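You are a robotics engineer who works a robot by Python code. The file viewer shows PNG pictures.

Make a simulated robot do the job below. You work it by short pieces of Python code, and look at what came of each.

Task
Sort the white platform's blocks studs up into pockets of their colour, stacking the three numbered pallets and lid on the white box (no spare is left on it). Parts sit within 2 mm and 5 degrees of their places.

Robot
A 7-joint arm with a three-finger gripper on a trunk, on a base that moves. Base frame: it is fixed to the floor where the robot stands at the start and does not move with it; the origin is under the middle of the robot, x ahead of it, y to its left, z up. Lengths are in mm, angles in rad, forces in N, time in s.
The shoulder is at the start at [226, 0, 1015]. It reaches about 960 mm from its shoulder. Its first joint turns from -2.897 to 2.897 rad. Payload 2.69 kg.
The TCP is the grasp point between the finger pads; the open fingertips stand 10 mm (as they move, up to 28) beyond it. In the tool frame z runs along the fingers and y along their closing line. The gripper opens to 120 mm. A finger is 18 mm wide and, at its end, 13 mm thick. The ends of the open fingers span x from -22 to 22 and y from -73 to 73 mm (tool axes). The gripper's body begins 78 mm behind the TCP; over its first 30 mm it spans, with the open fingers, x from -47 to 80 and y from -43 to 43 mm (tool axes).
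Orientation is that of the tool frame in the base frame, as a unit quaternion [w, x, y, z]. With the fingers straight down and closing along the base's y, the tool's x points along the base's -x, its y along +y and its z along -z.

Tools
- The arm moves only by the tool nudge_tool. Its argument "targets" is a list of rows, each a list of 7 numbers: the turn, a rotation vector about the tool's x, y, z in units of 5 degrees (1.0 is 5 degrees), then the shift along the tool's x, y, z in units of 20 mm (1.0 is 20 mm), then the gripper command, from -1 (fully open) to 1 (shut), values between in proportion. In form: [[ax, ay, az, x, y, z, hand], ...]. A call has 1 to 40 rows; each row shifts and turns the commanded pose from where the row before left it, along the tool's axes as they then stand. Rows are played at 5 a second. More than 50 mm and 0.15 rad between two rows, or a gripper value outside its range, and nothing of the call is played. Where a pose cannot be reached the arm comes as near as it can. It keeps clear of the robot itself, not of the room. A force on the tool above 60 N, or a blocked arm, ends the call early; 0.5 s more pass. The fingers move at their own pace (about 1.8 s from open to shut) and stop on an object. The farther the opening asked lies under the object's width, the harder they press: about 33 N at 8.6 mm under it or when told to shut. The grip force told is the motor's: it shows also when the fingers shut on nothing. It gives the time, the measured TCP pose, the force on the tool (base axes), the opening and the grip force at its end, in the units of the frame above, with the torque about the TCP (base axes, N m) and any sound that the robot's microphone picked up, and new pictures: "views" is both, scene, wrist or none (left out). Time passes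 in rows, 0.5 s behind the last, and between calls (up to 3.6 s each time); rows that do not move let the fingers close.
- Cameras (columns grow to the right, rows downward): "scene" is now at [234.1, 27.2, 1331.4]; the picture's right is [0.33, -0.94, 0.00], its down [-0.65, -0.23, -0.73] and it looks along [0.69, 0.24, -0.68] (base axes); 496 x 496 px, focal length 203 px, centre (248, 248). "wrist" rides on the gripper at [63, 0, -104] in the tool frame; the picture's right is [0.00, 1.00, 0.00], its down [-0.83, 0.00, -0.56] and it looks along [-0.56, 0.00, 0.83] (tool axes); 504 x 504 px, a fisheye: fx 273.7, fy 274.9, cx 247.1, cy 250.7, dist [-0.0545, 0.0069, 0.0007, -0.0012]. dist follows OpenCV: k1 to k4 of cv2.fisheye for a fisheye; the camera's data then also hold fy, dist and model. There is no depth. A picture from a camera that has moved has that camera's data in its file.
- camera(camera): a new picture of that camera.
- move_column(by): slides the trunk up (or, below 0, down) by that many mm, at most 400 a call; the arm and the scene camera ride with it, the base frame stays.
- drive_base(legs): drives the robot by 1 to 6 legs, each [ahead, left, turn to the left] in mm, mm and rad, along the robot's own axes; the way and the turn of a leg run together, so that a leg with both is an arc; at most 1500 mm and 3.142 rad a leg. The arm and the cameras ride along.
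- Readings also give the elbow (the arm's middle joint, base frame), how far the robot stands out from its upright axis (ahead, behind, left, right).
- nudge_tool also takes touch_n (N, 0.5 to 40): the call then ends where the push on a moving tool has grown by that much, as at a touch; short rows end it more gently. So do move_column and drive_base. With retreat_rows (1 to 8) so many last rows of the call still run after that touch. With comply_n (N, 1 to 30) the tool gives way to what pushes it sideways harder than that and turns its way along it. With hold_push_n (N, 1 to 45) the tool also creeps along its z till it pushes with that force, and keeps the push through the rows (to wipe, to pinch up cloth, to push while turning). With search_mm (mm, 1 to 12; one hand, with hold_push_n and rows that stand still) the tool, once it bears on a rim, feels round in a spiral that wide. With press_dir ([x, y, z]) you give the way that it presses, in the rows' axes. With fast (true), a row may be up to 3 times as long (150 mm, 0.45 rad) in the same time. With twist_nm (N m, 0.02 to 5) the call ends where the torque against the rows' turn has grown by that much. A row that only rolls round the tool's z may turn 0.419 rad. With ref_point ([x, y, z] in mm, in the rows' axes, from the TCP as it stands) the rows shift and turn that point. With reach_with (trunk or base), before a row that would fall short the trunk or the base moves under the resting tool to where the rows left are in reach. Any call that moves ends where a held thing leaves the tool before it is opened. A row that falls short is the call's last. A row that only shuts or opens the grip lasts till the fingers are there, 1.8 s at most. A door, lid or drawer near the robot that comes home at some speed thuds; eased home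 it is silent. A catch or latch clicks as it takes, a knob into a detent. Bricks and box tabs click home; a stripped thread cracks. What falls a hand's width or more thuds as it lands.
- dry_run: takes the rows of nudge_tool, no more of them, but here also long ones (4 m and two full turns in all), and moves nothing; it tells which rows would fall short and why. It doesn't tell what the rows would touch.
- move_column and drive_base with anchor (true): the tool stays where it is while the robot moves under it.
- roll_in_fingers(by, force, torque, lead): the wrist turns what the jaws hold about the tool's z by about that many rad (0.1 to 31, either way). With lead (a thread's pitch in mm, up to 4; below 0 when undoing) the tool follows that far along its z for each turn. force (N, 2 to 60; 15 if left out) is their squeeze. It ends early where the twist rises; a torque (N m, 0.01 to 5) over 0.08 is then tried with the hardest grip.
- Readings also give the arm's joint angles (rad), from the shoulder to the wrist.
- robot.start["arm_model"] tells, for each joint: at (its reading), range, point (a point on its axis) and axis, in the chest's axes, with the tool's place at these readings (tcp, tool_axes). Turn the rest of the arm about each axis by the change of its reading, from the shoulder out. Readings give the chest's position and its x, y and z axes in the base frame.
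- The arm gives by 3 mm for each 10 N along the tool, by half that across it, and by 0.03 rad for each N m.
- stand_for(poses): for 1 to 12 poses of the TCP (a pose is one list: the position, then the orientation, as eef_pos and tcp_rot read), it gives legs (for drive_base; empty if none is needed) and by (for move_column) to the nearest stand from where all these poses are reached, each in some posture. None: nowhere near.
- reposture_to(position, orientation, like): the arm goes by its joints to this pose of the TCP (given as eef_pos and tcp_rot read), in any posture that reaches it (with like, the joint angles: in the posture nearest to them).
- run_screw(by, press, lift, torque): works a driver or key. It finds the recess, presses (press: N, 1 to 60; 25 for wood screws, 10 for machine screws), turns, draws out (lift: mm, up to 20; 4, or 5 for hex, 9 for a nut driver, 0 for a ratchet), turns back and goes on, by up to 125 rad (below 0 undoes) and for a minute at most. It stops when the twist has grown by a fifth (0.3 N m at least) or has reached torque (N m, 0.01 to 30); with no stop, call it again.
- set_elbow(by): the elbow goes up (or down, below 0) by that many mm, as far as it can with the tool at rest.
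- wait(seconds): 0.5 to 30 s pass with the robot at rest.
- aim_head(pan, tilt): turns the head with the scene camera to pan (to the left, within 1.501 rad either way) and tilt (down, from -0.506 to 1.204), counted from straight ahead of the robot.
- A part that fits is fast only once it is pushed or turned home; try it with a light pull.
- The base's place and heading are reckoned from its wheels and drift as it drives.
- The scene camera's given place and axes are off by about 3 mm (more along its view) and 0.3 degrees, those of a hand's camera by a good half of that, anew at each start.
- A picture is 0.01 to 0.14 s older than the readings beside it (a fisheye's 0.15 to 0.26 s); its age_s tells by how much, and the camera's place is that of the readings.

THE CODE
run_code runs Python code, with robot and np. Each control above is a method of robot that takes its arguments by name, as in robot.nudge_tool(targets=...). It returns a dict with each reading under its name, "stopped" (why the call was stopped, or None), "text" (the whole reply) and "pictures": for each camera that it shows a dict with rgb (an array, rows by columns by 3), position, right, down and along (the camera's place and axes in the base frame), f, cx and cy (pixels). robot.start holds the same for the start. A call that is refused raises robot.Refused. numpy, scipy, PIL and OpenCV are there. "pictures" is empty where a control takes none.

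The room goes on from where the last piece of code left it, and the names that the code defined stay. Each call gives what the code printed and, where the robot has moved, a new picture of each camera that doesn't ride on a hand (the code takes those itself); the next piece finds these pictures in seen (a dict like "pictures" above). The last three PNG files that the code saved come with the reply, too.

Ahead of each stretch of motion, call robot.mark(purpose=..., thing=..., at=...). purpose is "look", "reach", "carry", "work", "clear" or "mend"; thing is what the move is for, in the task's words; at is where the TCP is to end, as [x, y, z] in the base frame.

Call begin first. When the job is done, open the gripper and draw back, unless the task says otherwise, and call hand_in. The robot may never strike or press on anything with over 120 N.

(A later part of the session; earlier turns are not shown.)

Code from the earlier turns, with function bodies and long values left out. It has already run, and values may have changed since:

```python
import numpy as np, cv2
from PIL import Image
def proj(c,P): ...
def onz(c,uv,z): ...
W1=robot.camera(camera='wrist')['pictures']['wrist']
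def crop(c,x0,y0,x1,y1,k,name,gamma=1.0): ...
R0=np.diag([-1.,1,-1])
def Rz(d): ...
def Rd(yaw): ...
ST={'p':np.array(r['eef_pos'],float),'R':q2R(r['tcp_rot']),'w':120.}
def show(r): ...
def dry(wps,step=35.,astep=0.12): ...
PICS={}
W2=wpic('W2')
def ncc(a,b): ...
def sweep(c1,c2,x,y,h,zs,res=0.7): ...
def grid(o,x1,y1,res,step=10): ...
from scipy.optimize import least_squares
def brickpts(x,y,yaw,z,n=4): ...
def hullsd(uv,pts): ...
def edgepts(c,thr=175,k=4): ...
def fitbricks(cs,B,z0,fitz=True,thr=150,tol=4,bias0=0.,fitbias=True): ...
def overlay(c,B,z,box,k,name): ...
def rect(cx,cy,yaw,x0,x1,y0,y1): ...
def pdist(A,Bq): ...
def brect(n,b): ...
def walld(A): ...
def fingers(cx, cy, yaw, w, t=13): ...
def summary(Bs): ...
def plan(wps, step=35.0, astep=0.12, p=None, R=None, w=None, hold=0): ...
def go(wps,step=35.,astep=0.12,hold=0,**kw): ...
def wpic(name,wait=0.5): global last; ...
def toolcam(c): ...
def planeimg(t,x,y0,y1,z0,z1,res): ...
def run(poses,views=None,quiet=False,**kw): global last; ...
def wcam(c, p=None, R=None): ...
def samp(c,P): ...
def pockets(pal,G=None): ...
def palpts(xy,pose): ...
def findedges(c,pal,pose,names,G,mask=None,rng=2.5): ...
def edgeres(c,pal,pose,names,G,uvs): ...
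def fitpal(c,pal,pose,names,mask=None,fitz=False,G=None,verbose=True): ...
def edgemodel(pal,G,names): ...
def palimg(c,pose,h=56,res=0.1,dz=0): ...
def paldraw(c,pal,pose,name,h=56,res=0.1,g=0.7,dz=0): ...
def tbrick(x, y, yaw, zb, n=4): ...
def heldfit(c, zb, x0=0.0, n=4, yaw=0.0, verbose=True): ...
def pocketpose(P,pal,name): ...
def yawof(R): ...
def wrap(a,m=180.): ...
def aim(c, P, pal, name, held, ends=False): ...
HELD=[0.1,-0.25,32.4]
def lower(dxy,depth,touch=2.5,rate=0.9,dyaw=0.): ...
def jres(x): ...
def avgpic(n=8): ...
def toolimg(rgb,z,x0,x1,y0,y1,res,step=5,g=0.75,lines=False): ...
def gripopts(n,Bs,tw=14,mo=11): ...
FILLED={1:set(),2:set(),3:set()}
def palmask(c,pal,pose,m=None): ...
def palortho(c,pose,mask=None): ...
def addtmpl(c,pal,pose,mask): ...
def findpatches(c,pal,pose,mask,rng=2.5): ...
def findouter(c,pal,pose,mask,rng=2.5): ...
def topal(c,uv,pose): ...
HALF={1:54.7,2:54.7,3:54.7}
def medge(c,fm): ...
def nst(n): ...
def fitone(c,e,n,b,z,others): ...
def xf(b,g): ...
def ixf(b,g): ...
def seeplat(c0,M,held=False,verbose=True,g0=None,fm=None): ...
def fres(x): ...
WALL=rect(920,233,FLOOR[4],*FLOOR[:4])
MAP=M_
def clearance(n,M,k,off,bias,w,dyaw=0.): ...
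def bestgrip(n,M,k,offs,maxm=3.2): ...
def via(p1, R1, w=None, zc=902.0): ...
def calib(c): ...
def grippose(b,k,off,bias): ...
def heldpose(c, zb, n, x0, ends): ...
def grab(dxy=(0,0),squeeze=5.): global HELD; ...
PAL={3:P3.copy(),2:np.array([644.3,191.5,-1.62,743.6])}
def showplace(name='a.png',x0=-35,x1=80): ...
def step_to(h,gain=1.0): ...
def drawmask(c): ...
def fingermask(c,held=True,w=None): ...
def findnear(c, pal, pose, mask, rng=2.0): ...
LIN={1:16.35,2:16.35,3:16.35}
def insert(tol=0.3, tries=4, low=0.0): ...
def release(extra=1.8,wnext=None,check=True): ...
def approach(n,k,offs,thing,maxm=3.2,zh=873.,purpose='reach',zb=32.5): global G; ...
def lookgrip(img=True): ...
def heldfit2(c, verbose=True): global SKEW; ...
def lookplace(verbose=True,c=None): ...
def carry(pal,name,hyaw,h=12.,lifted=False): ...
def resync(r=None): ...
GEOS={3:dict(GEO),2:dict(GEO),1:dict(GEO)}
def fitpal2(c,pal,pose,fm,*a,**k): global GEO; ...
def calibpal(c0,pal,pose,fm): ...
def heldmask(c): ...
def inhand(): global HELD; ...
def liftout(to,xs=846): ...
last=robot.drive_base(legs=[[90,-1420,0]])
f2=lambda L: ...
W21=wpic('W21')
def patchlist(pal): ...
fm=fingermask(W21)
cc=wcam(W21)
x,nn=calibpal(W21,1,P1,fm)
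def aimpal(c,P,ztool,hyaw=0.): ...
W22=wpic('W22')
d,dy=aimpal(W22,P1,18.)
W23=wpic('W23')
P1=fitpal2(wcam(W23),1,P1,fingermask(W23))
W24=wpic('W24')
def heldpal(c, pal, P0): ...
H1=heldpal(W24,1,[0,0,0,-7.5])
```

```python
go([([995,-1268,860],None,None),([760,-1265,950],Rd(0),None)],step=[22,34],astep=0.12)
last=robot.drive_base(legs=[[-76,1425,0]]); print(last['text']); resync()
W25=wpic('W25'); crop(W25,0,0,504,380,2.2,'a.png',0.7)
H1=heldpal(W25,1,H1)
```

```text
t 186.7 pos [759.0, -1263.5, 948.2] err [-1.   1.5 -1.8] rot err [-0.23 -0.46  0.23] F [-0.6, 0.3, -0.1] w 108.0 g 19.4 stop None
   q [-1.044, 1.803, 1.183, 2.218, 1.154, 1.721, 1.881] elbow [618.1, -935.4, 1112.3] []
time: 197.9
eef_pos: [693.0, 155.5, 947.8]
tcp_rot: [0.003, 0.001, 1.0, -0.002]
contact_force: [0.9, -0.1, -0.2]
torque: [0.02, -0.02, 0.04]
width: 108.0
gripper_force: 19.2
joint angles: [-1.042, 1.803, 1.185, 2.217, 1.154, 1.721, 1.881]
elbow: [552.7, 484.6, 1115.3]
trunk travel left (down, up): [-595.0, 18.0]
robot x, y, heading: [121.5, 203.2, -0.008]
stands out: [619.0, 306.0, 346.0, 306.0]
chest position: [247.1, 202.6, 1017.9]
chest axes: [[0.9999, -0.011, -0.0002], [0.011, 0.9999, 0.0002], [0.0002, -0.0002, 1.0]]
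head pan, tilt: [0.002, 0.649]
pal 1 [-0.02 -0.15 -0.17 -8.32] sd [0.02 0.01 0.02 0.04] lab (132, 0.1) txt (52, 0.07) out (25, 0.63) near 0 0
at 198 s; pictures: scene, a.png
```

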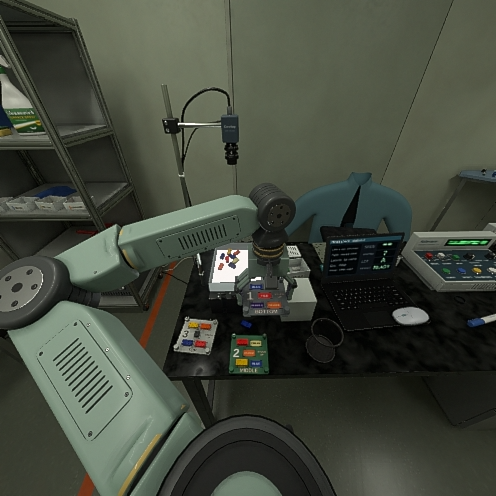

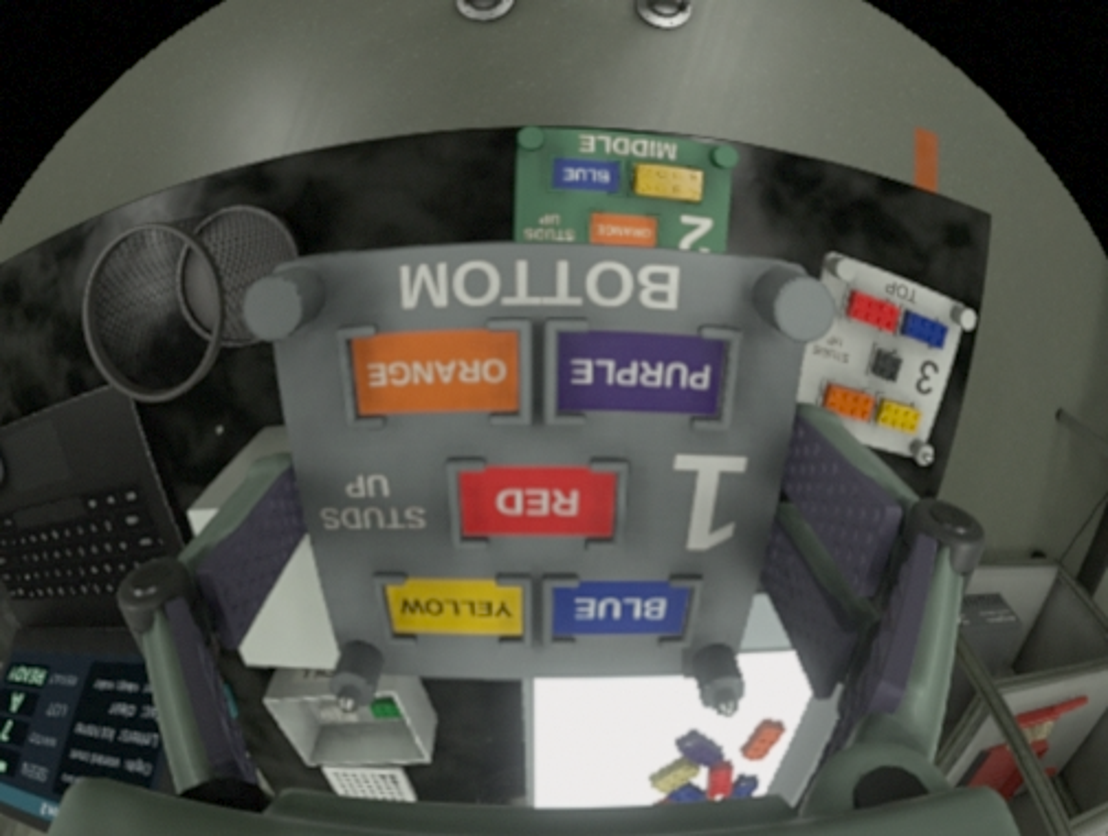

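```python
cc=wcam(W25); f3=lambda L:[(a/2.2,b/2.2) for a,b in L]
print(onz(cc,f3([(622,229),(587,175)]),743),pocketpose(PAL[2],2,'C'),pocketpose(PAL[2],2,'NR'))
print(onz(cc,f3([(885,364)]),752),PAL[3])
print(onz(cc,f3([(188,511),(248,666)]),835))
# box corners in earlier wrist pictures
lk=[k for k in PICS if k.startswith('l')][-1]; print(lk)
crop(PICS[lk],330,200,504,360,6,'a.png',0.8); crop(W2,0,190,140,340,7,'b.png',0.8); crop(W1,180,180,280,290,9,'c.png',0.8)
```

```text
[[644.64 195.52 743.  ]
 [616.16 177.53 743.  ]] [644.77 190.96 743.76] [614.9  171.3  743.76]
[[701.55 353.96 752.  ]] [700.38 353.62  -6.92 742.74]
[[754.05 -15.75 835.  ]
 [856.89 -13.05 835.  ]]
l50
at 198 s; pictures: a.png, b.png, c.png
```

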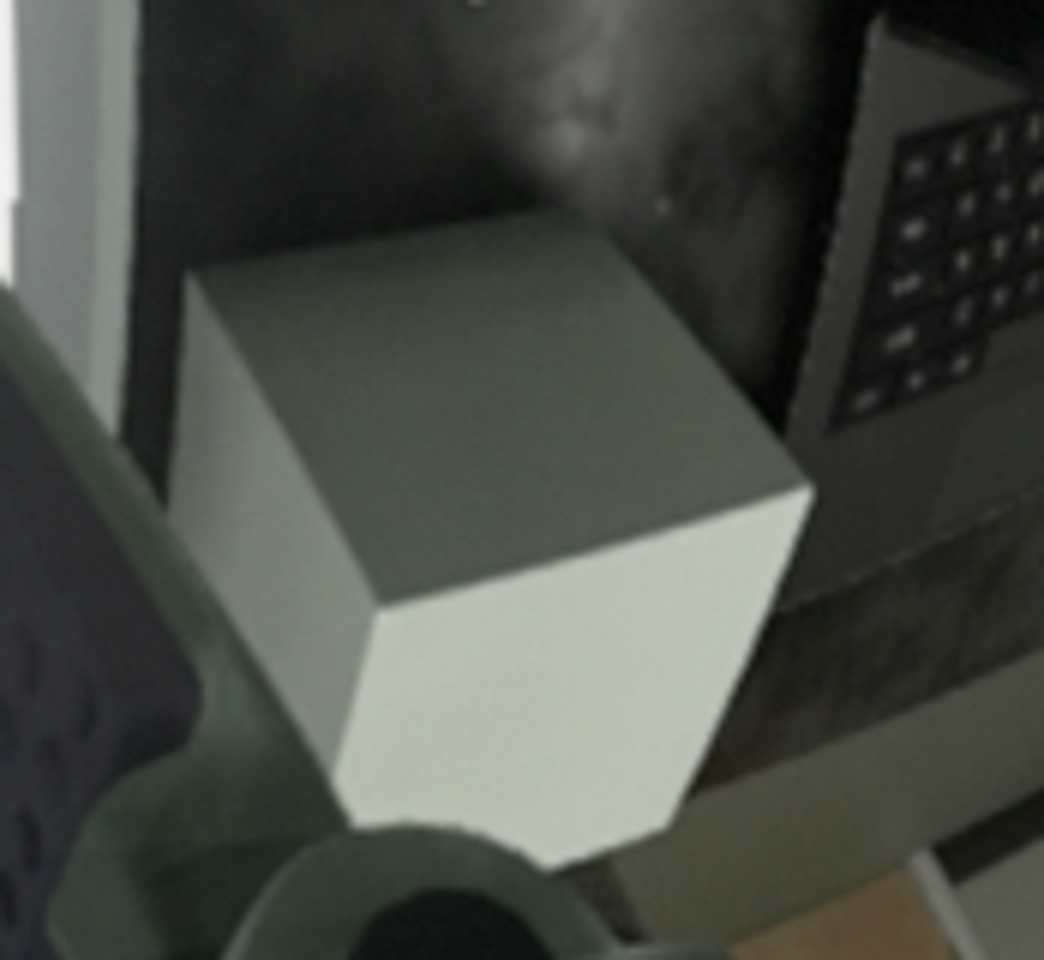

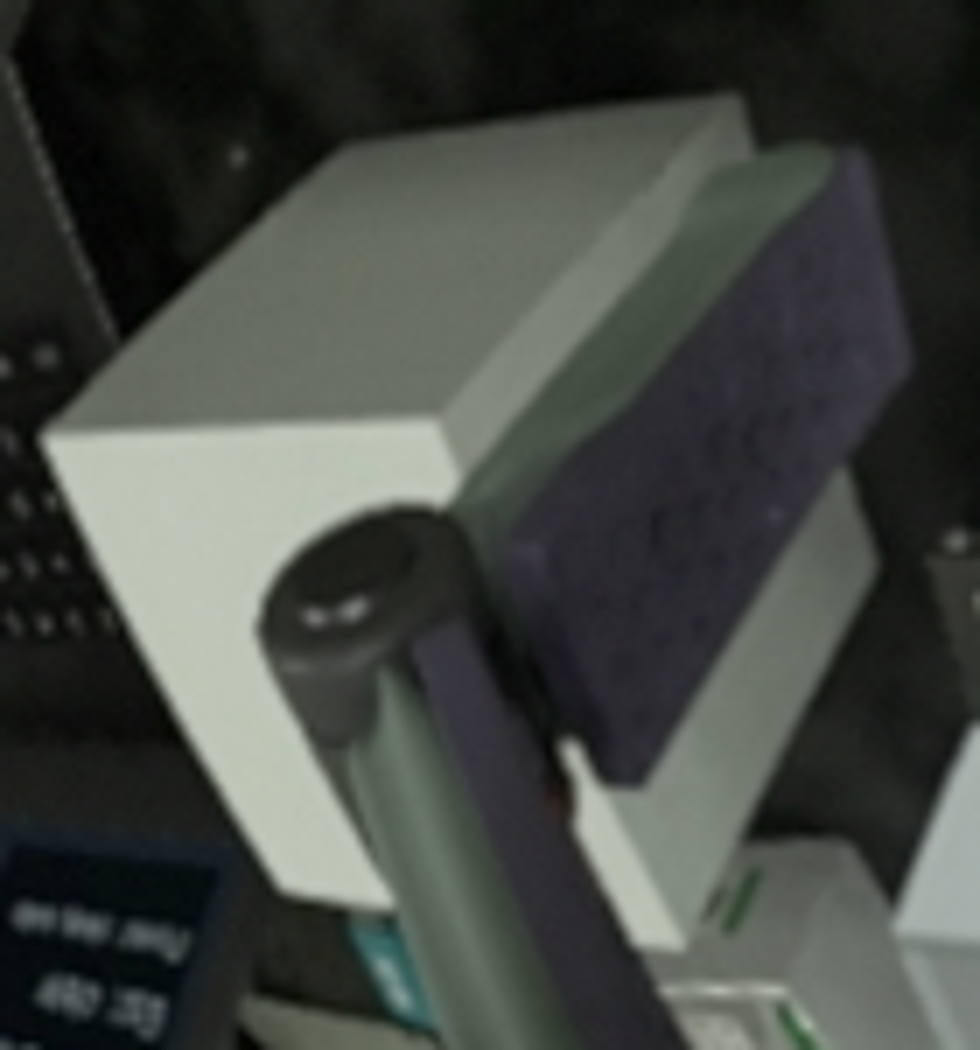

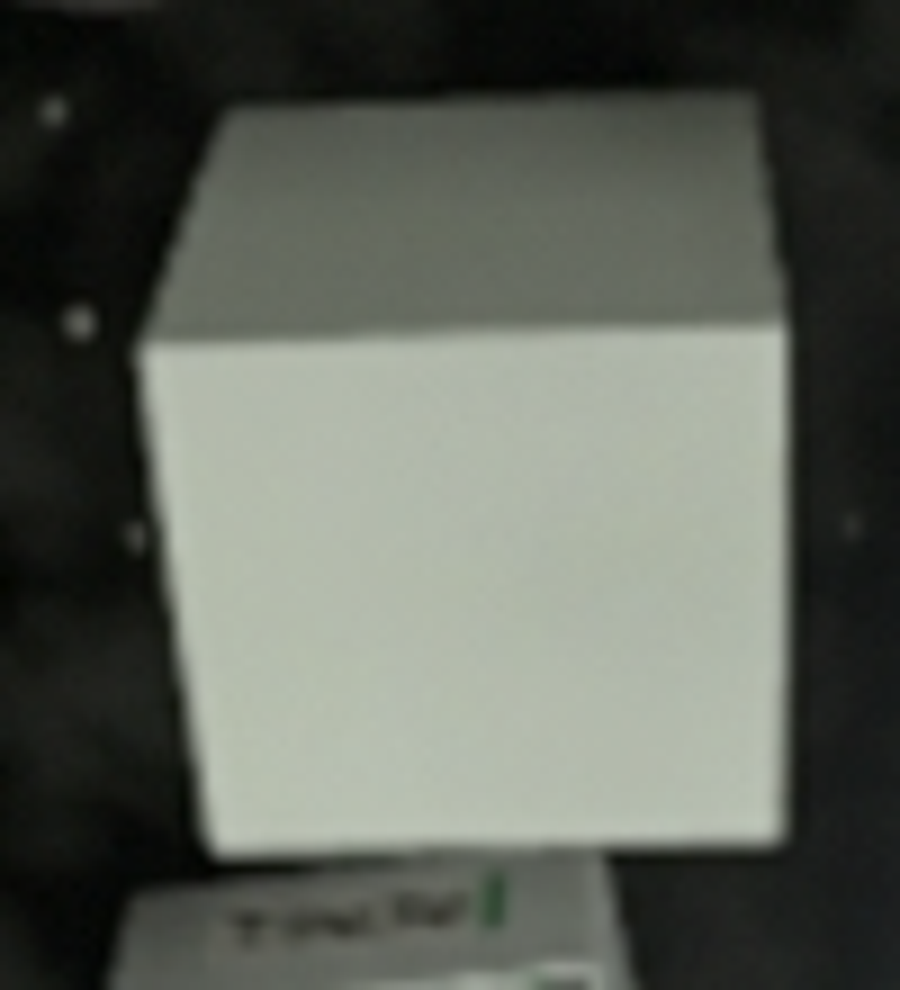

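```python
def cp(x0,y0,k,u,v): return (x0+(u+0.5)/k-0.5,y0+(v+0.5)/k-0.5)
W1c=dict(W1); 
bo=[(wcam(PICS['l50']),{(1,1,1):cp(330,200,6,380,608),(1,-1,1):cp(330,200,6,812,488),(-1,-1,1):cp(330,200,6,668,827),(-1,1,1):cp(330,200,6,332,778),(1,1,0):cp(330,200,6,190,275),(1,-1,0):cp(330,200,6,570,205)}),
    (wcam(W2),{(-1,-1,1):cp(0,190,7,40,433),(-1,1,1):cp(0,190,7,441,417),(1,-1,1):cp(0,190,7,280,890),(1,1,1):cp(0,190,7,686,950),(-1,-1,0):cp(0,190,7,343,145),(-1,1,0):cp(0,190,7,740,92),(1,1,0):cp(0,190,7,880,560)}),
    (W1c,{(-1,-1,1):cp(180,180,9,137,345),(-1,1,1):cp(180,180,9,790,322),(1,-1,1):cp(180,180,9,210,858),(1,1,1):cp(180,180,9,785,845),(-1,-1,0):cp(180,180,9,228,105),(-1,1,0):cp(180,180,9,755,92)})]
def bres(x):
    o=[]
    for i,(c,D) in enumerate(bo):
        e=x[7+3*i:10+3*i]
        for (a,b,t),uv in D.items():
            o.append((proj(c,Rz(x[2])@[a*x[3]/2,b*x[4]/2,0]+[x[0],x[1],x[5] if t else x[6]]+e)-uv)/0.4)
        o.append(e/(1.5 if i<2 else 3))
    return np.concatenate(o)
so=least_squares(bres,np.r_[808,38,2,100,100,835,740,np.zeros(9)],loss='soft_l1'); print(so.x,np.sqrt(np.diag(np.linalg.inv(so.jac.T@so.jac)))[:7],np.sqrt(np.mean(so.fun**2)))
```

```text
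[798.13  35.65   1.72  99.53 100.49 838.41 738.3   -0.35  -2.39   0.08   0.96   1.21  -0.84  -2.41   1.47   5.19] [1.3  1.93 0.16 0.72 0.69 1.52 1.97] 10.515038292846182
at 198 s; pictures: none, as the robot has not moved
```

```python
robot.mark(purpose='carry',thing='pallet 1',at=[801,39,851])
go([([770,70,915],Rd(1.2),None),([830,39,868],Rd(1.8),None)],step=[30,22])
W26=wpic('W26'); crop(W26,70,30,430,200,3.3,'a.png',0.7); H1=heldpal(W26,1,H1)
crop(W26,0,0,504,380,2,'b.png',0.7)
```

```text
t 200.9 pos [830.4, 38.4, 868.0] err [ 0.4 -0.6  0. ] rot err [-0.    0.11  0.15] F [0.2, 0.5, -0.6] w 108.0 g 19.6 stop None
   q [-0.569, 1.751, 1.504, 1.745, 1.381, 1.606, 1.913] elbow [665.3, 361.6, 1085.3] []
pal 1 [-0.03 -0.15 -0.18 -8.27] sd [0.02 0.02 0.02 0.04] lab (132, 0.12) txt (50, 0.07) out (21, 0.36) near 0 0
at 201 s; pictures: scene, a.png, b.png
```

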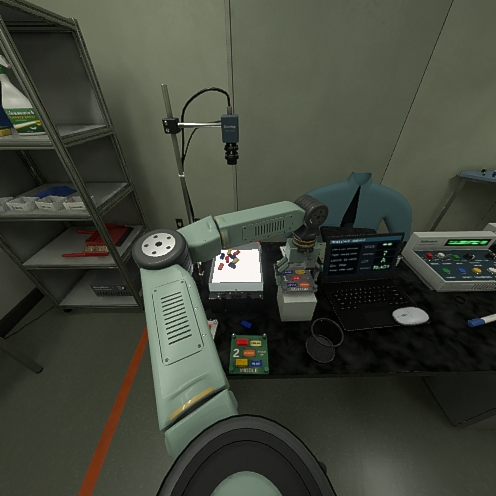

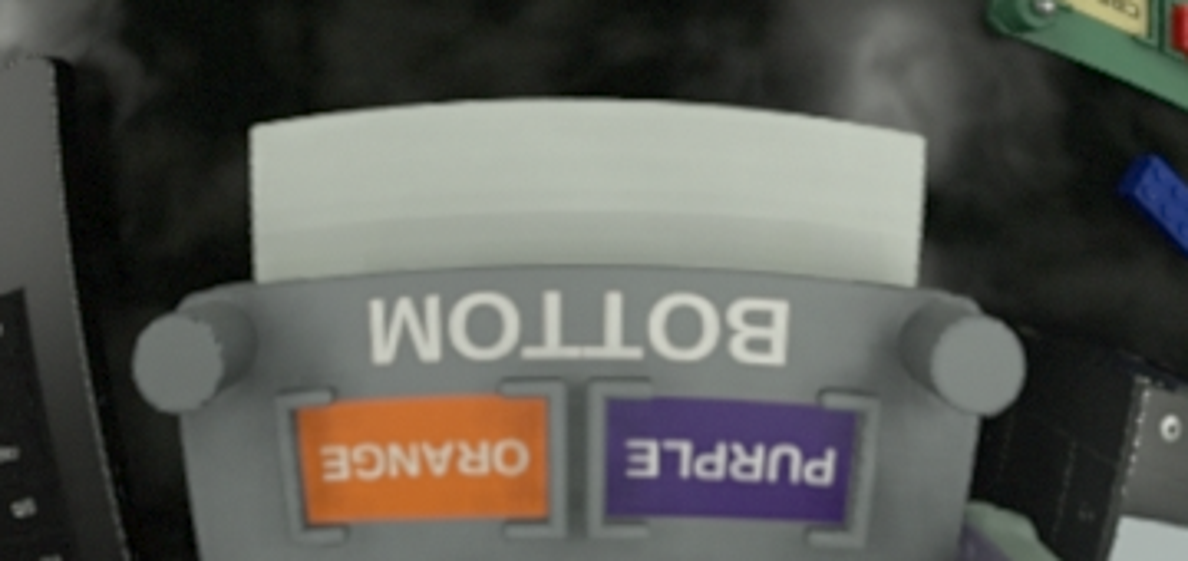

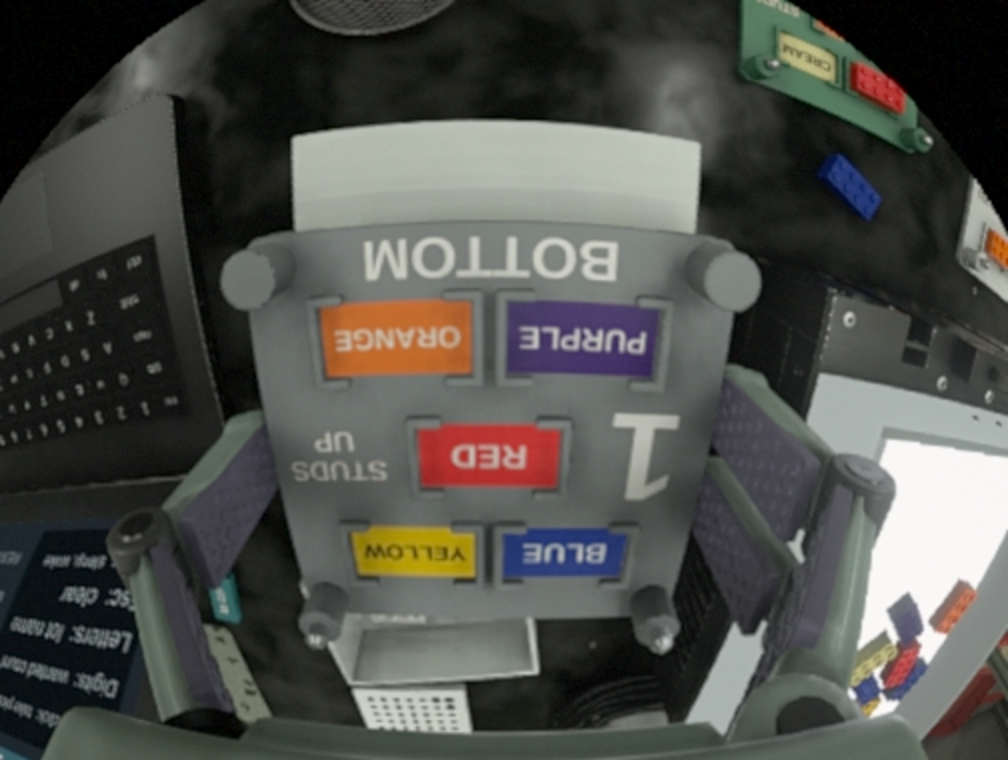

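```python
def lineedge(c,P,nr,rng=3.,minc=35):
    ts=np.arange(-rng,rng+1e-6,0.1); col,uv=samp(c,P+ts[:,None]*nr); g=col.mean(1); a=g[:5].mean(); b=g[-5:].mean()
    if a-b<minc: return None
    f=(g-a)/(b-a); j=np.where((f[:-1]<0.5)&(f[1:]>=0.5))[0]
    if len(j)!=1: return None
    j=j[0]; return uv[j]+(0.5-f[j])/(f[j+1]-f[j])*(uv[j+1]-uv[j])
SB=101.2
def fitbox(c0,pose,vis,fitz=True):
    # pose: x,y,yaw,ztop in the upright hand frame; vis: how much of the sides shows
    c=wcam(c0,np.zeros(3),R0); pose=np.array(pose,float); z0=pose[3]
    for rng in(5,2.5,1.8):
        UV=[];NR=[]
        for nr,xy in [((-1,0),(-SB/2,t)) for t in np.linspace(-44,44,23)]+[((0,s),(-SB/2+t,s*SB/2)) for s in(-1,1) for t in np.linspace(1.2,vis,8)]:
            u=lineedge(c,palpts(np.array([xy]),pose)[0],Rz(pose[2])@[nr[0],nr[1],0],rng if nr[1] else min(rng,max(vis,1.8)))
            if u is not None: UV.append(u);NR.append(nr)
        UV=np.array(UV);NR=np.array(NR)
        so=least_squares(lambda x:np.r_[(topal(c,UV,x)*NR).sum(1)-SB/2,(x[3]-z0)*(0.01 if fitz else 10)],pose,loss='soft_l1',f_scale=0.2); pose=so.x
    print('box in hand frame',pose,len(UV),(NR[:,1]!=0).sum(),'rms',np.sqrt(np.mean(so.fun**2)).round(2)); return pose
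BX=fitbox(W26,[-29,1,0,-28],22)
def handmove(dx,dy,dz,dyaw=0.,**k):
    y=yawof(ST['R']); return go([(ST['p']+Rz(y)@[dx,dy,dz],Rz(dyaw)@ST['R'],None)],**k)
skirt=H1[3]-9.9; print('gap',skirt-BX[3])
dyaw=BX[2]-H1[2]
handmove(BX[0]-H1[0]+8,BX[1]-H1[1],BX[3]-skirt+3.5,dyaw,step=10)
W27=wpic('W27'); crop(W27,110,70,390,150,4.2,'a.png',0.7)
BX=fitbox(W27,[-8,0,0,skirt-3.5],3.0)
```

```text
box in hand frame [-29.21   0.79  -0.64 -29.9 ] 39 16 rms 0.05
gap 11.72233620993942
t 202.4 pos [809.0, 39.4, 861.3] err [0.2  0.12 1.52] rot err [0.11 0.12 0.04] F [0.6, -0.2, -1.1] w 108.0 g 19.3 stop None
   q [-0.599, 1.745, 1.506, 1.831, 1.386, 1.59, 1.868] elbow [660.6, 368.9, 1081.0] []
box in hand frame [ -9.55  -1.37  -0.09 -22.11] 37 14 rms 0.44
at 203 s; pictures: scene, a.png
```

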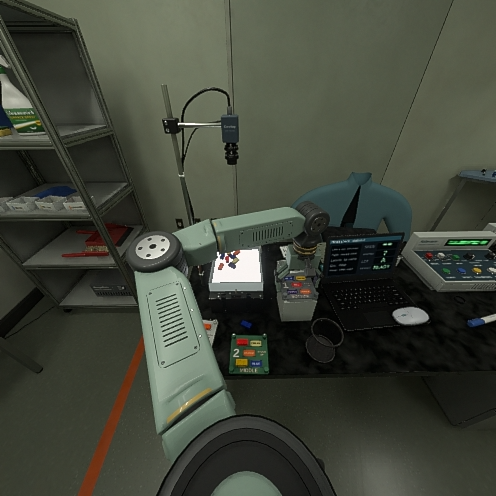

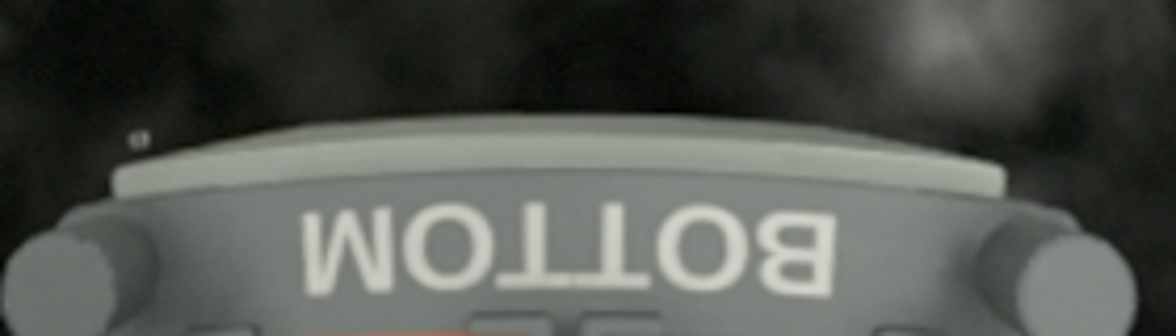

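```python
c=wcam(W27,np.zeros(3),R0); xs=np.arange(-53,-64,-0.5)
for y in(-40,-25,0,25,40):
    col,uv=samp(c,np.c_[xs,0*xs+y,0*xs-22.5]); print(y,col.mean(1).round().astype(int))
print(xs)
for s in(-1,1):
    ys=s*np.arange(46,55,0.5); col,uv=samp(c,np.c_[0*ys-56.7,ys,0*ys-22.5]); print(s,col.mean(1).round().astype(int))
print(np.arange(46,55,0.5))
```

```text
-40 [ 81  78  72  87 110 119 119 120 121 123 123  98  78  44  14   7   7   7   6   5   4   4]
-25 [ 91  84  85 103 115 118 122 124 126 129 126 101  90  89  77  45  17  14  15  14  14  14]
0 [ 92  85  82 111 116 116 120 124 125 124 113  97  89  87  72  34   7   4   4   4   4   4]
25 [ 99  93  90 116 120 119 121 124 128 136 123  92  81  80  69  37  16  17  17  17  17  17]
40 [ 98  89  81 105 119 125 127 129 132 138 129 103  65  33  22  22  21  19  18  19  23  27]
[-53.  -53.5 -54.  -54.5 -55.  -55.5 -56.  -56.5 -57.  -57.5 -58.  -58.5 -59.  -59.5 -60.  -60.5 -61.  -61.5 -62.  -62.5 -63.  -63.5]
-1 [114 113 112 112 112 111 111 111 112 112 112 110  89  47  15  10  11  12]
1 [134 134 136 137 138 140 130  95  48  22  22  23  23  25  24  23  22  21]
[46.  46.5 47.  47.5 48.  48.5 49.  49.5 50.  50.5 51.  51.5 52.  52.5 53.  53.5 54.  54.5]
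at 203 s; pictures: none, as the robot has not moved
```

```python
z0=ST['p'][2]
handmove(-7.8,-1.13,-0.8,0.05,step=6,quiet=True)
r=lower([0,0],14,touch=4,rate=1.3)
W28=wpic('W28'); print('sank',z0-ST['p'][2],last['mean force'],last['torque']); H=heldpal(W28,1,H1)
crop(W28,110,70,390,150,4.2,'a.png',0.7)
```

```text
STOPPED stopped in row 10: the force on the tool changed by as much as was asked; the commanded pose now lies on the row's line, as far along as the tool got
t 206.2 pos [801.0, 38.1, 851.3] err [-0.03  0.13  0.  ] rot err [-0.22 -0.35 -0.01] F [-0.9, -0.4, 0.2] w 108.0 g 19.5 stop stopped in row 10: the force on the tool changed by as much as was asked; the commanded pose now lies on the row's line, as far along as the tool got
   q [-0.609, 1.735, 1.517, 1.866, 1.401, 1.571, 1.845] elbow [661.1, 370.5, 1077.8] []
sank 8.47766379006066 [-0.26, 0.49, -0.11] [-0.03, -0.01, 0.0]
pal 1 [-0.03 -0.15 -0.17 -8.27] sd [0.02 0.02 0.02 0.04] lab (132, 0.13) txt (52, 0.07) out (18, 0.18) near 0 0
at 207 s; pictures: scene, a.png
```

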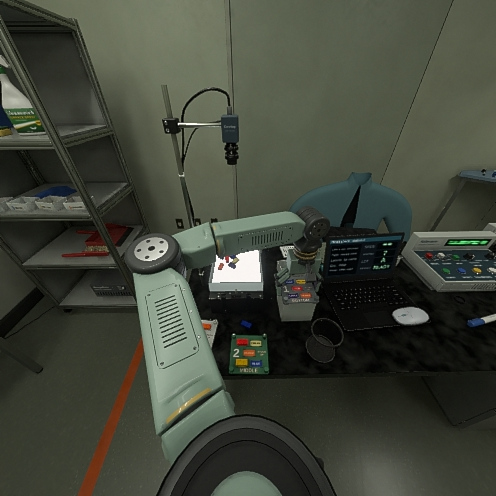

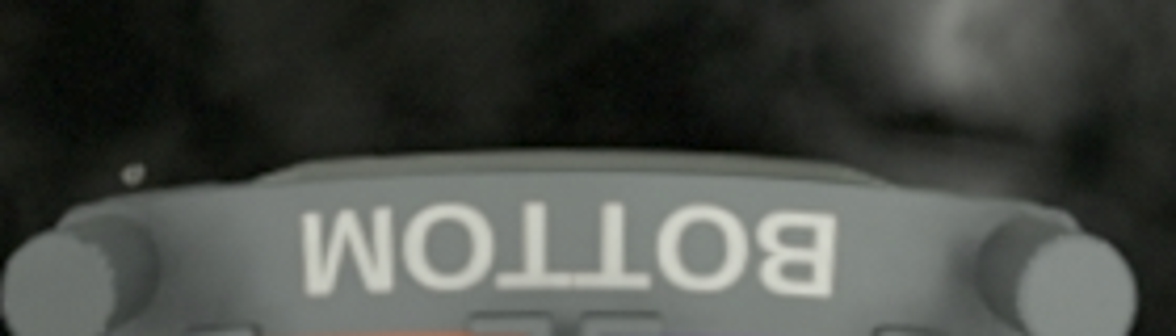

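```python
robot.mark(purpose='clear',thing='pallet 1',at=[801,38,895])
r=run([(ST['p'].copy(),ST['R'],117)],quiet=True)
go([(ST['p']+[0,0,15],None,None),(ST['p']+[0,0,52],None,None)],step=[8,20],quiet=True)
W29=wpic('W29'); cc=wcam(W29); fm=fingermask(W29)
P1=fitpal2(cc,1,[801,38.5,1.3,843],fm); addtmpl(cc,1,P1,palmask(cc,1,P1,fm)); PAL[1]=P1.copy()
crop(W29,60,40,450,370,2.2,'c.png',0.7)
GP=np.array([1.5,4.5,-0.4,827.6])
g,out,cnt=seeplat(W29,MAP,g0=GP); print(cnt)
print(bestgrip('P',MAP,0,range(-11,-5)))
```

```text
pal 1 [800.49  37.12   1.25 841.23] sd [0.02 0.01 0.02 0.05] lab (132, 0.15) txt (52, 0.08) out (39, 0.18) near 0 0
plat [ -0.07  -0.96  -0.32 829.31] floor in tool 71.99 rms 0.71 moved {'O2': [-0.1, -0.6, -2.6], 'B1': [0.3, 0.6, 2.6]}
{'P': 0, 'O2': 107, 'C': 0, 'R3': 0, 'B1': 58, 'B2': 0, 'O3': 0, 'Y3': 0}
(-11.0, 0.0, 22.19999999999998, array([ 3.2,  3.4, 41. ]))
at 209 s; pictures: scene, c.png
```

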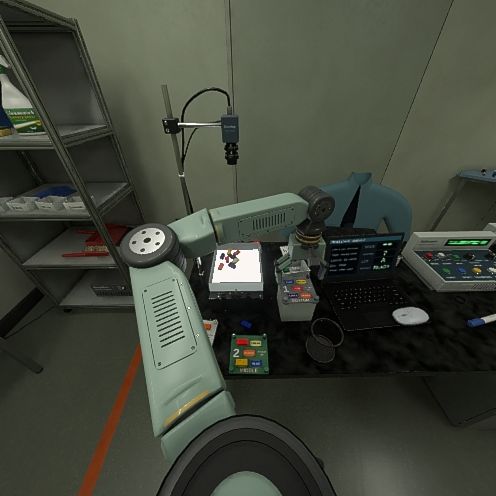

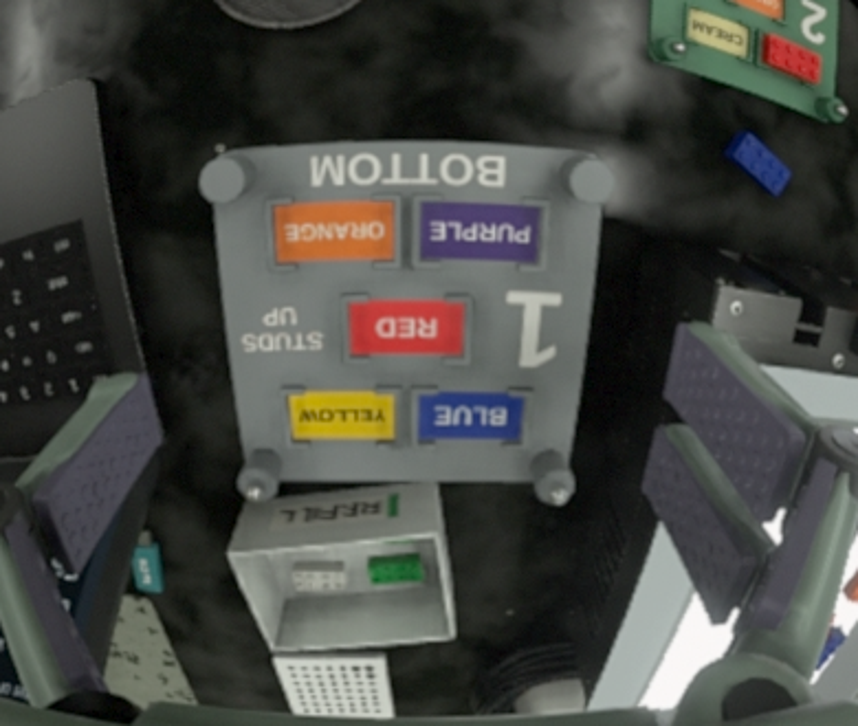

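```python
_via=via
def onbox(p): return p[1]<125 and p[0]>740
def via(p1,R1,w=None,zc=902.):
    p0=ST['p']; p1=np.array(p1,float)
    if not(onbox(p0) or onbox(p1)): return _via(p1,R1,w,zc)
    y0=wrap(yawof(ST['R'])-115,360)+115; y1=wrap(yawof(R1)-115,360)+115; pts=[]
    if onbox(p0) and p1[0]>800:
        u=np.clip((185-p0[1])/(p1[1]-p0[1]),0.3,1); b=p0+(p1-p0)*u
        pts=[np.r_[p0[:2]*0.92+p1[:2]*0.08,906],np.r_[b[:2],902]]
        if np.linalg.norm(b[:2]-p1[:2])>25: pts.append(np.r_[p1[:2]*0.85+b[:2]*0.15,890])
    elif onbox(p1) and p0[0]>800:
        u=np.clip((185-p0[1])/(p1[1]-p0[1]),0,0.7); a=p0+(p1-p0)*u
        if np.linalg.norm(a[:2]-p0[:2])>25: pts.append(np.r_[p0[:2]*0.8+a[:2]*0.2,894])
        pts+=[np.r_[a[:2],903],np.r_[p1[:2],907]]
    else: raise ValueError
    pts.append(p1); d=np.cumsum(np.linalg.norm(np.diff(np.array([p0]+pts),axis=0),axis=1)); u1=d[-2]
    return [(q,Rd(y0+(y1-y0)*np.clip(x/u1,0,1)),w) for q,x in zip(pts,d)]
def approach(n,k,offs,thing,maxm=3.2,zh=873.,purpose='reach',zb=32.8,spec=None):
    global G
    off,bias,w,cl=spec or bestgrip(n,MAP,k,offs,maxm); G=dict(n=n,k=k,off=off,bias=bias,w=w,thing=thing,zb=zb); print(G,cl)
    xy,yaw=grippose(xf(MAP[n],GP),k,off,bias); p1=np.r_[xy,zh]
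    robot.mark(purpose=purpose,thing=thing,at=[float(xy[0]),float(xy[1]),860.])
    if ST['p'][0]>800 and not onbox(ST['p']):
        p0=ST['p']; wp=[(np.r_[p0[:2],max(p0[2],zh+2)],None,None),(p1,Rd(yaw),w)]
    else: wp=via(p1,Rd(yaw),w)
    go(wp,step=38 if ST['w']<60 else 28,astep=0.14,quiet=True)
    lookgrip()
    return G['ok']
GP=np.array([0.5,1.0,-0.35,827.8])
ok=approach('P',0,[-10.],'purple block',zh=875); print(ok)
```

```text
{'n': 'P', 'k': 0, 'off': -10.0, 'bias': 0.0, 'w': 20.999999999999986, 'thing': 'purple block', 'zb': 32.8} [ 2.6  2.4 40.6]
plat [  2.43   1.18  -0.43 827.16] floor in tool 46.54 rms 0.36 moved {}
to grip [  2.57  -0.84 -13.74] 0.71 pts 232 unexplained 0 q7 1.653
True
at 213 s; pictures: scene, a.png
```

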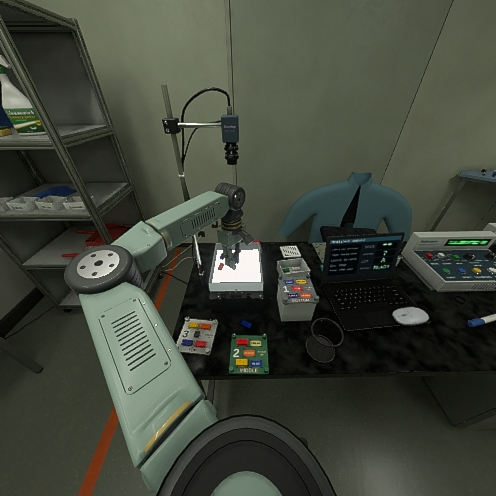

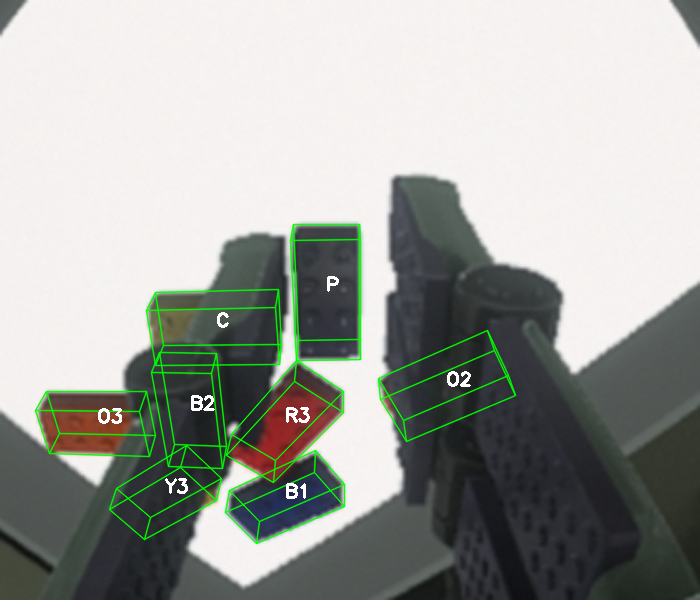

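```python
if grab():
    inhand()
    if abs(HELD[0]+10)<2 and 31<HELD[2]<34.5:
        carry(1,'NL',90,h=13)
        if np.abs(G['d'][:2]).max()<6: print(insert())
        showplace()
```

```text
t 214.5 pos [919.3, 244.3, 859.6] err [-0.61 -0.82 -1.66] rot err [ 0.26 -0.01  0.05] F [0.0, -0.4, 0.5] w 15.9 g 15.9 stop None
   q [-0.834, 1.745, 1.56, 1.484, 1.401, 1.599, 1.63] elbow [613.6, 436.2, 1081.1] []
plat [  1.76   1.33  -0.53 826.42] floor in tool 33.18 rms 0.34 moved {}
held [-11.2   -0.25  33.18] near,far -11.6 -10.8 skew -0.4 w 15.9
t 217.6 pos [770.8, 43.1, 886.7] err [ 0.15 -1.52 -0.71] rot err [-0.25  0.24  0.04] F [0.2, -0.1, -0.7] w 15.9 g 15.5 stop None
   q [-0.661, 1.866, 1.496, 1.943, 1.264, 1.531, 0.251] elbow [640.4, 383.3, 1125.7] []
pal 1 [801.39  36.91   1.29 842.33] sd [0.02 0.02 0.03 0.06] lab (93, 0.16) txt (32, 0.05) out (39, 0.12) near 28 0.03
to pocket [  0.78   2.23 -11.34] -0.0 Fz [-0.46, -0.07, 0.2]
pal 1 [802.09  37.34   1.28 841.2 ] sd [0.02 0.02 0.03 0.06] lab (94, 0.15) txt (34, 0.04) out (40, 0.13) near 28 0.0
to pocket [ 0.33 -0.28 -4.38] -0.01 Fz [0.36, -0.78, 1.04]
STOPPED stopped in row 5: the force on the tool changed by as much as was asked; the commanded pose now lies on the row's line, as far along as the tool got
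pal 1 [800.74  37.83   1.15 843.44] sd [0.02 0.02 0.03 0.06] lab (93, 0.14) txt (32, 0.03) out (38, 0.09) near 28 0.02
to pocket [-0.    0.57 -3.54] -0.14 Fz [-0.03, -0.32, -0.22]
STOPPED stopped in row 4: the force on the tool changed by as much as was asked; the commanded pose now lies on the row's line, as far along as the tool got
pal 1 [800.54  38.14   1.01 843.57] sd [0.02 0.02 0.03 0.06] lab (92, 0.18) txt (32, 0.03) out (38, 0.14) near 28 0.02
to pocket [-0.22  0.41 -3.4 ] -0.29 Fz [-0.31, -0.18, 0.08]
STOPPED stopped in row 6: the force on the tool changed by as much as was asked; the commanded pose now lies on the row's line, as far along as the tool got
pal 1 [799.95  37.53   0.37 842.76] sd [0.02 0.02 0.03 0.06] lab (93, 0.14) txt (30, 0.02) out (39, 0.13) near 28 -0.03
to pocket [ 0.2   0.43 -1.11] -0.44 Fz [0.76, -0.16, 0.33]
True
at 226 s; pictures: scene, b.png, a.png
```

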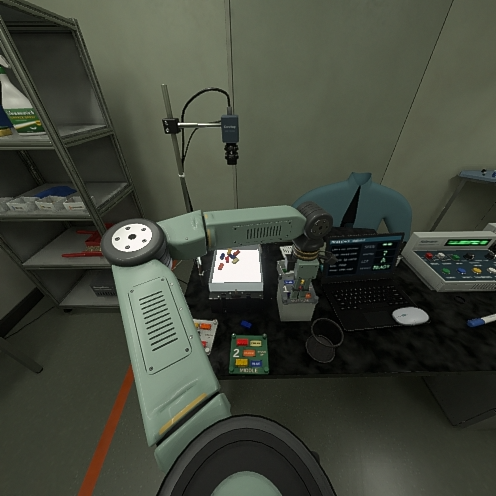

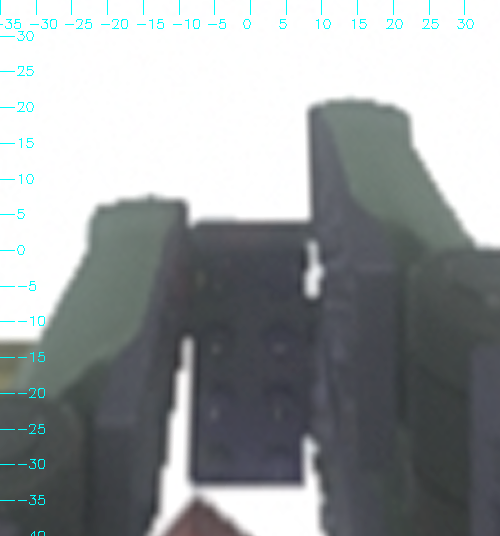

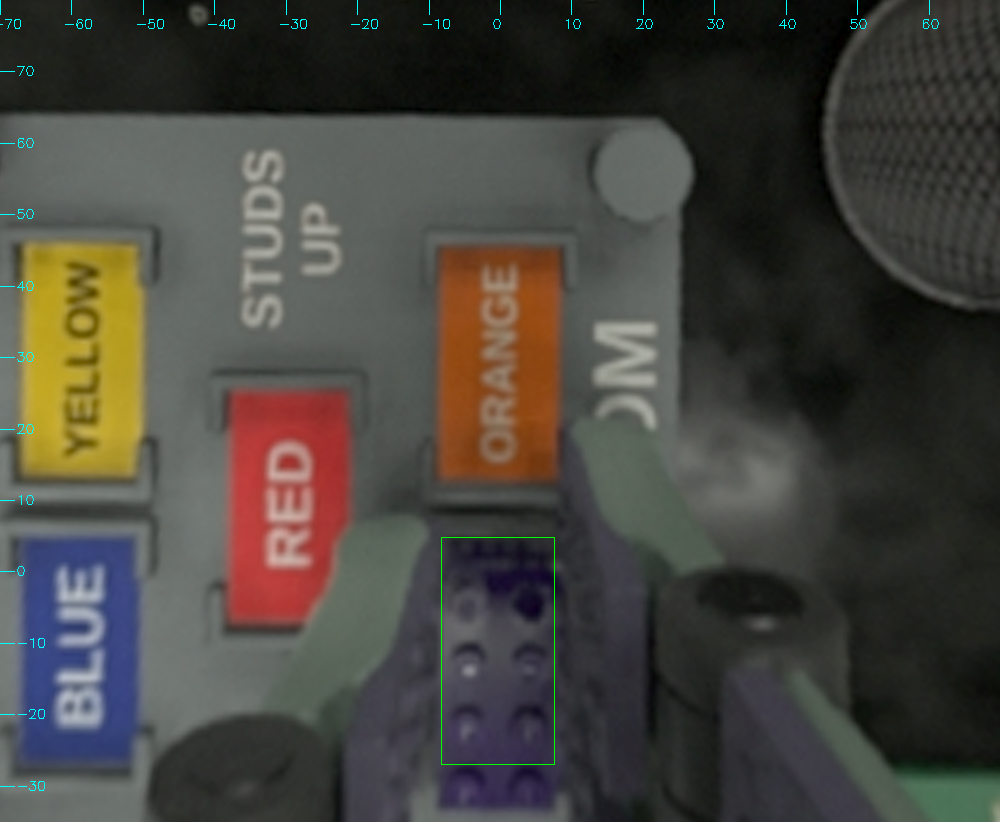

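```python
HB=np.array([-0.33,0,0.5])
def lookplace(verbose=True,c=None):
    c=wpic('p%d'%len(PICS)) if c is None else c
    cc=wcam(c); pal=G['pal']; fm=heldmask(c)
    P=fitpal2(cc,pal,PAL[pal],fm,verbose)
    if len(FILLED[pal])<=2: addtmpl(cc,pal,P,palmask(cc,pal,P,fm))
    pk=pocketpose(P,pal,G['pk'])+Rz(P[2])@np.r_[G.get('shift',(0,0)),0]; dy=wrap(P[2]-yawof(c['Rt'])+G.get('skew',0),90)
    d=pk-(c['tcp']+Rz(dy)@c['Rt']@(np.array(HELD)+HB)); G['d'],G['dy'],G['pic'],G['P']=d,dy,c,P; PAL[pal]=PAL[pal]*0.4+P*0.6
    print('to pocket',d,round(dy,2),'Fz',last.get('mean force'))
    return c
def insert(tries=4):
    for i in range(tries):
        d=G['d']
        if -d[2]>4.8 or (np.abs(d[:2]).max()>0.9): step_to(3.9); d=G['d']
        if np.abs(d[:2]).max()>0.9: continue
        p=ST['p'].copy(); R=Rz(G['dy'])@ST['R']; up=max(0,3.9+d[2]) if -d[2]>1.5 else 0
        poses=[(p+[d[0],d[1],up],R,ST['w'])] if (np.abs(d[:2]).max()>0.15 or up>0.4) else []
        depth=-d[2]+1.8; m=int(np.ceil(depth/1.1))
        poses+=[(p+[d[0],d[1],-depth*(j+1)/m],R,ST['w']) for j in range(m)]
        run(poses,touch_n=3.5,quiet=True); lookplace()
        if -G['d'][2]<1.0: return True
    return False
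release()
def drawmap(M,F=None,name='a.png'):
    k=6; o=np.full((150*k,180*k,3),255,np.uint8); T=lambda P:np.round(np.c_[(325-P[:,1])*k,(1035-P[:,0])*k]).astype(np.int32)
    cv2.polylines(o,[T(WALL)],True,(0,0,0),2)
    for n,b in M.items():
        cv2.polylines(o,[T(brect(n,b))],True,(200,0,0),2); cv2.putText(o,n,tuple(T(b[None,:2])[0]-[15,-5]),0,0.8,(0,0,0),2)
    for f_ in F or []: cv2.polylines(o,[T(f_)],True,(0,0,255),1)
    Image.fromarray(o).save(name)
drawmap(MAP); summary(MAP)
```

```text
open 19.9 0.0 [-0.3, 0.2, -0.2]
O2  yaw  -13.6 | k0:  -2.0 (off +11:   0.7)| k1:  -4.0 (off -2:  -2.6)| k2:   1.2 (off -2:   1.7)| k3:  -2.6 (off +7:  -1.5)
C   yaw  -41.2 | k0: -10.7 (off +10:  -4.3)| k1:  -8.7 (off -7:  -1.7)| k2:  -7.3 (off +6:  -1.5)| k3:  -2.0 (off +0:  -2.0)
R3  yaw    9.1 | k0: -11.5 (off -9:  -8.2)| k1:  -7.4 (off +0:  -7.4)| k2: -12.4 (off +9:  -6.9)| k3: -14.8 (off +1: -14.0)
B1  yaw  -10.3 | k0:  -8.6 (off +7:  -2.0)| k1:  -6.5 (off +2:  -4.6)| k2:  -9.4 (off +10:  -6.1)| k3:  -9.6 (off -7:  -2.6)
B2  yaw   47.1 | k0: -11.4 (off +6:  -8.0)| k1: -11.4 (off +4: -10.2)| k2:  -8.0 (off +0:  -8.0)| k3: -10.7 (off +7:  -8.6)
O3  yaw  -41.3 | k0:  -6.2 (off +1:  -5.6)| k1: -10.3 (off -3:  -8.1)| k2:  -0.7 (off -3:   2.3)| k3: -10.8 (off +5:  -7.9)
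Y3  yaw   -7.0 | k0:  -7.7 (off +1:  -6.7)| k1: -15.9 (off -7: -12.4)| k2:  -8.6 (off -4:  -5.0)| k3: -12.7 (off +4: -12.2)
at 228 s; pictures: scene, c.png, a.png
```

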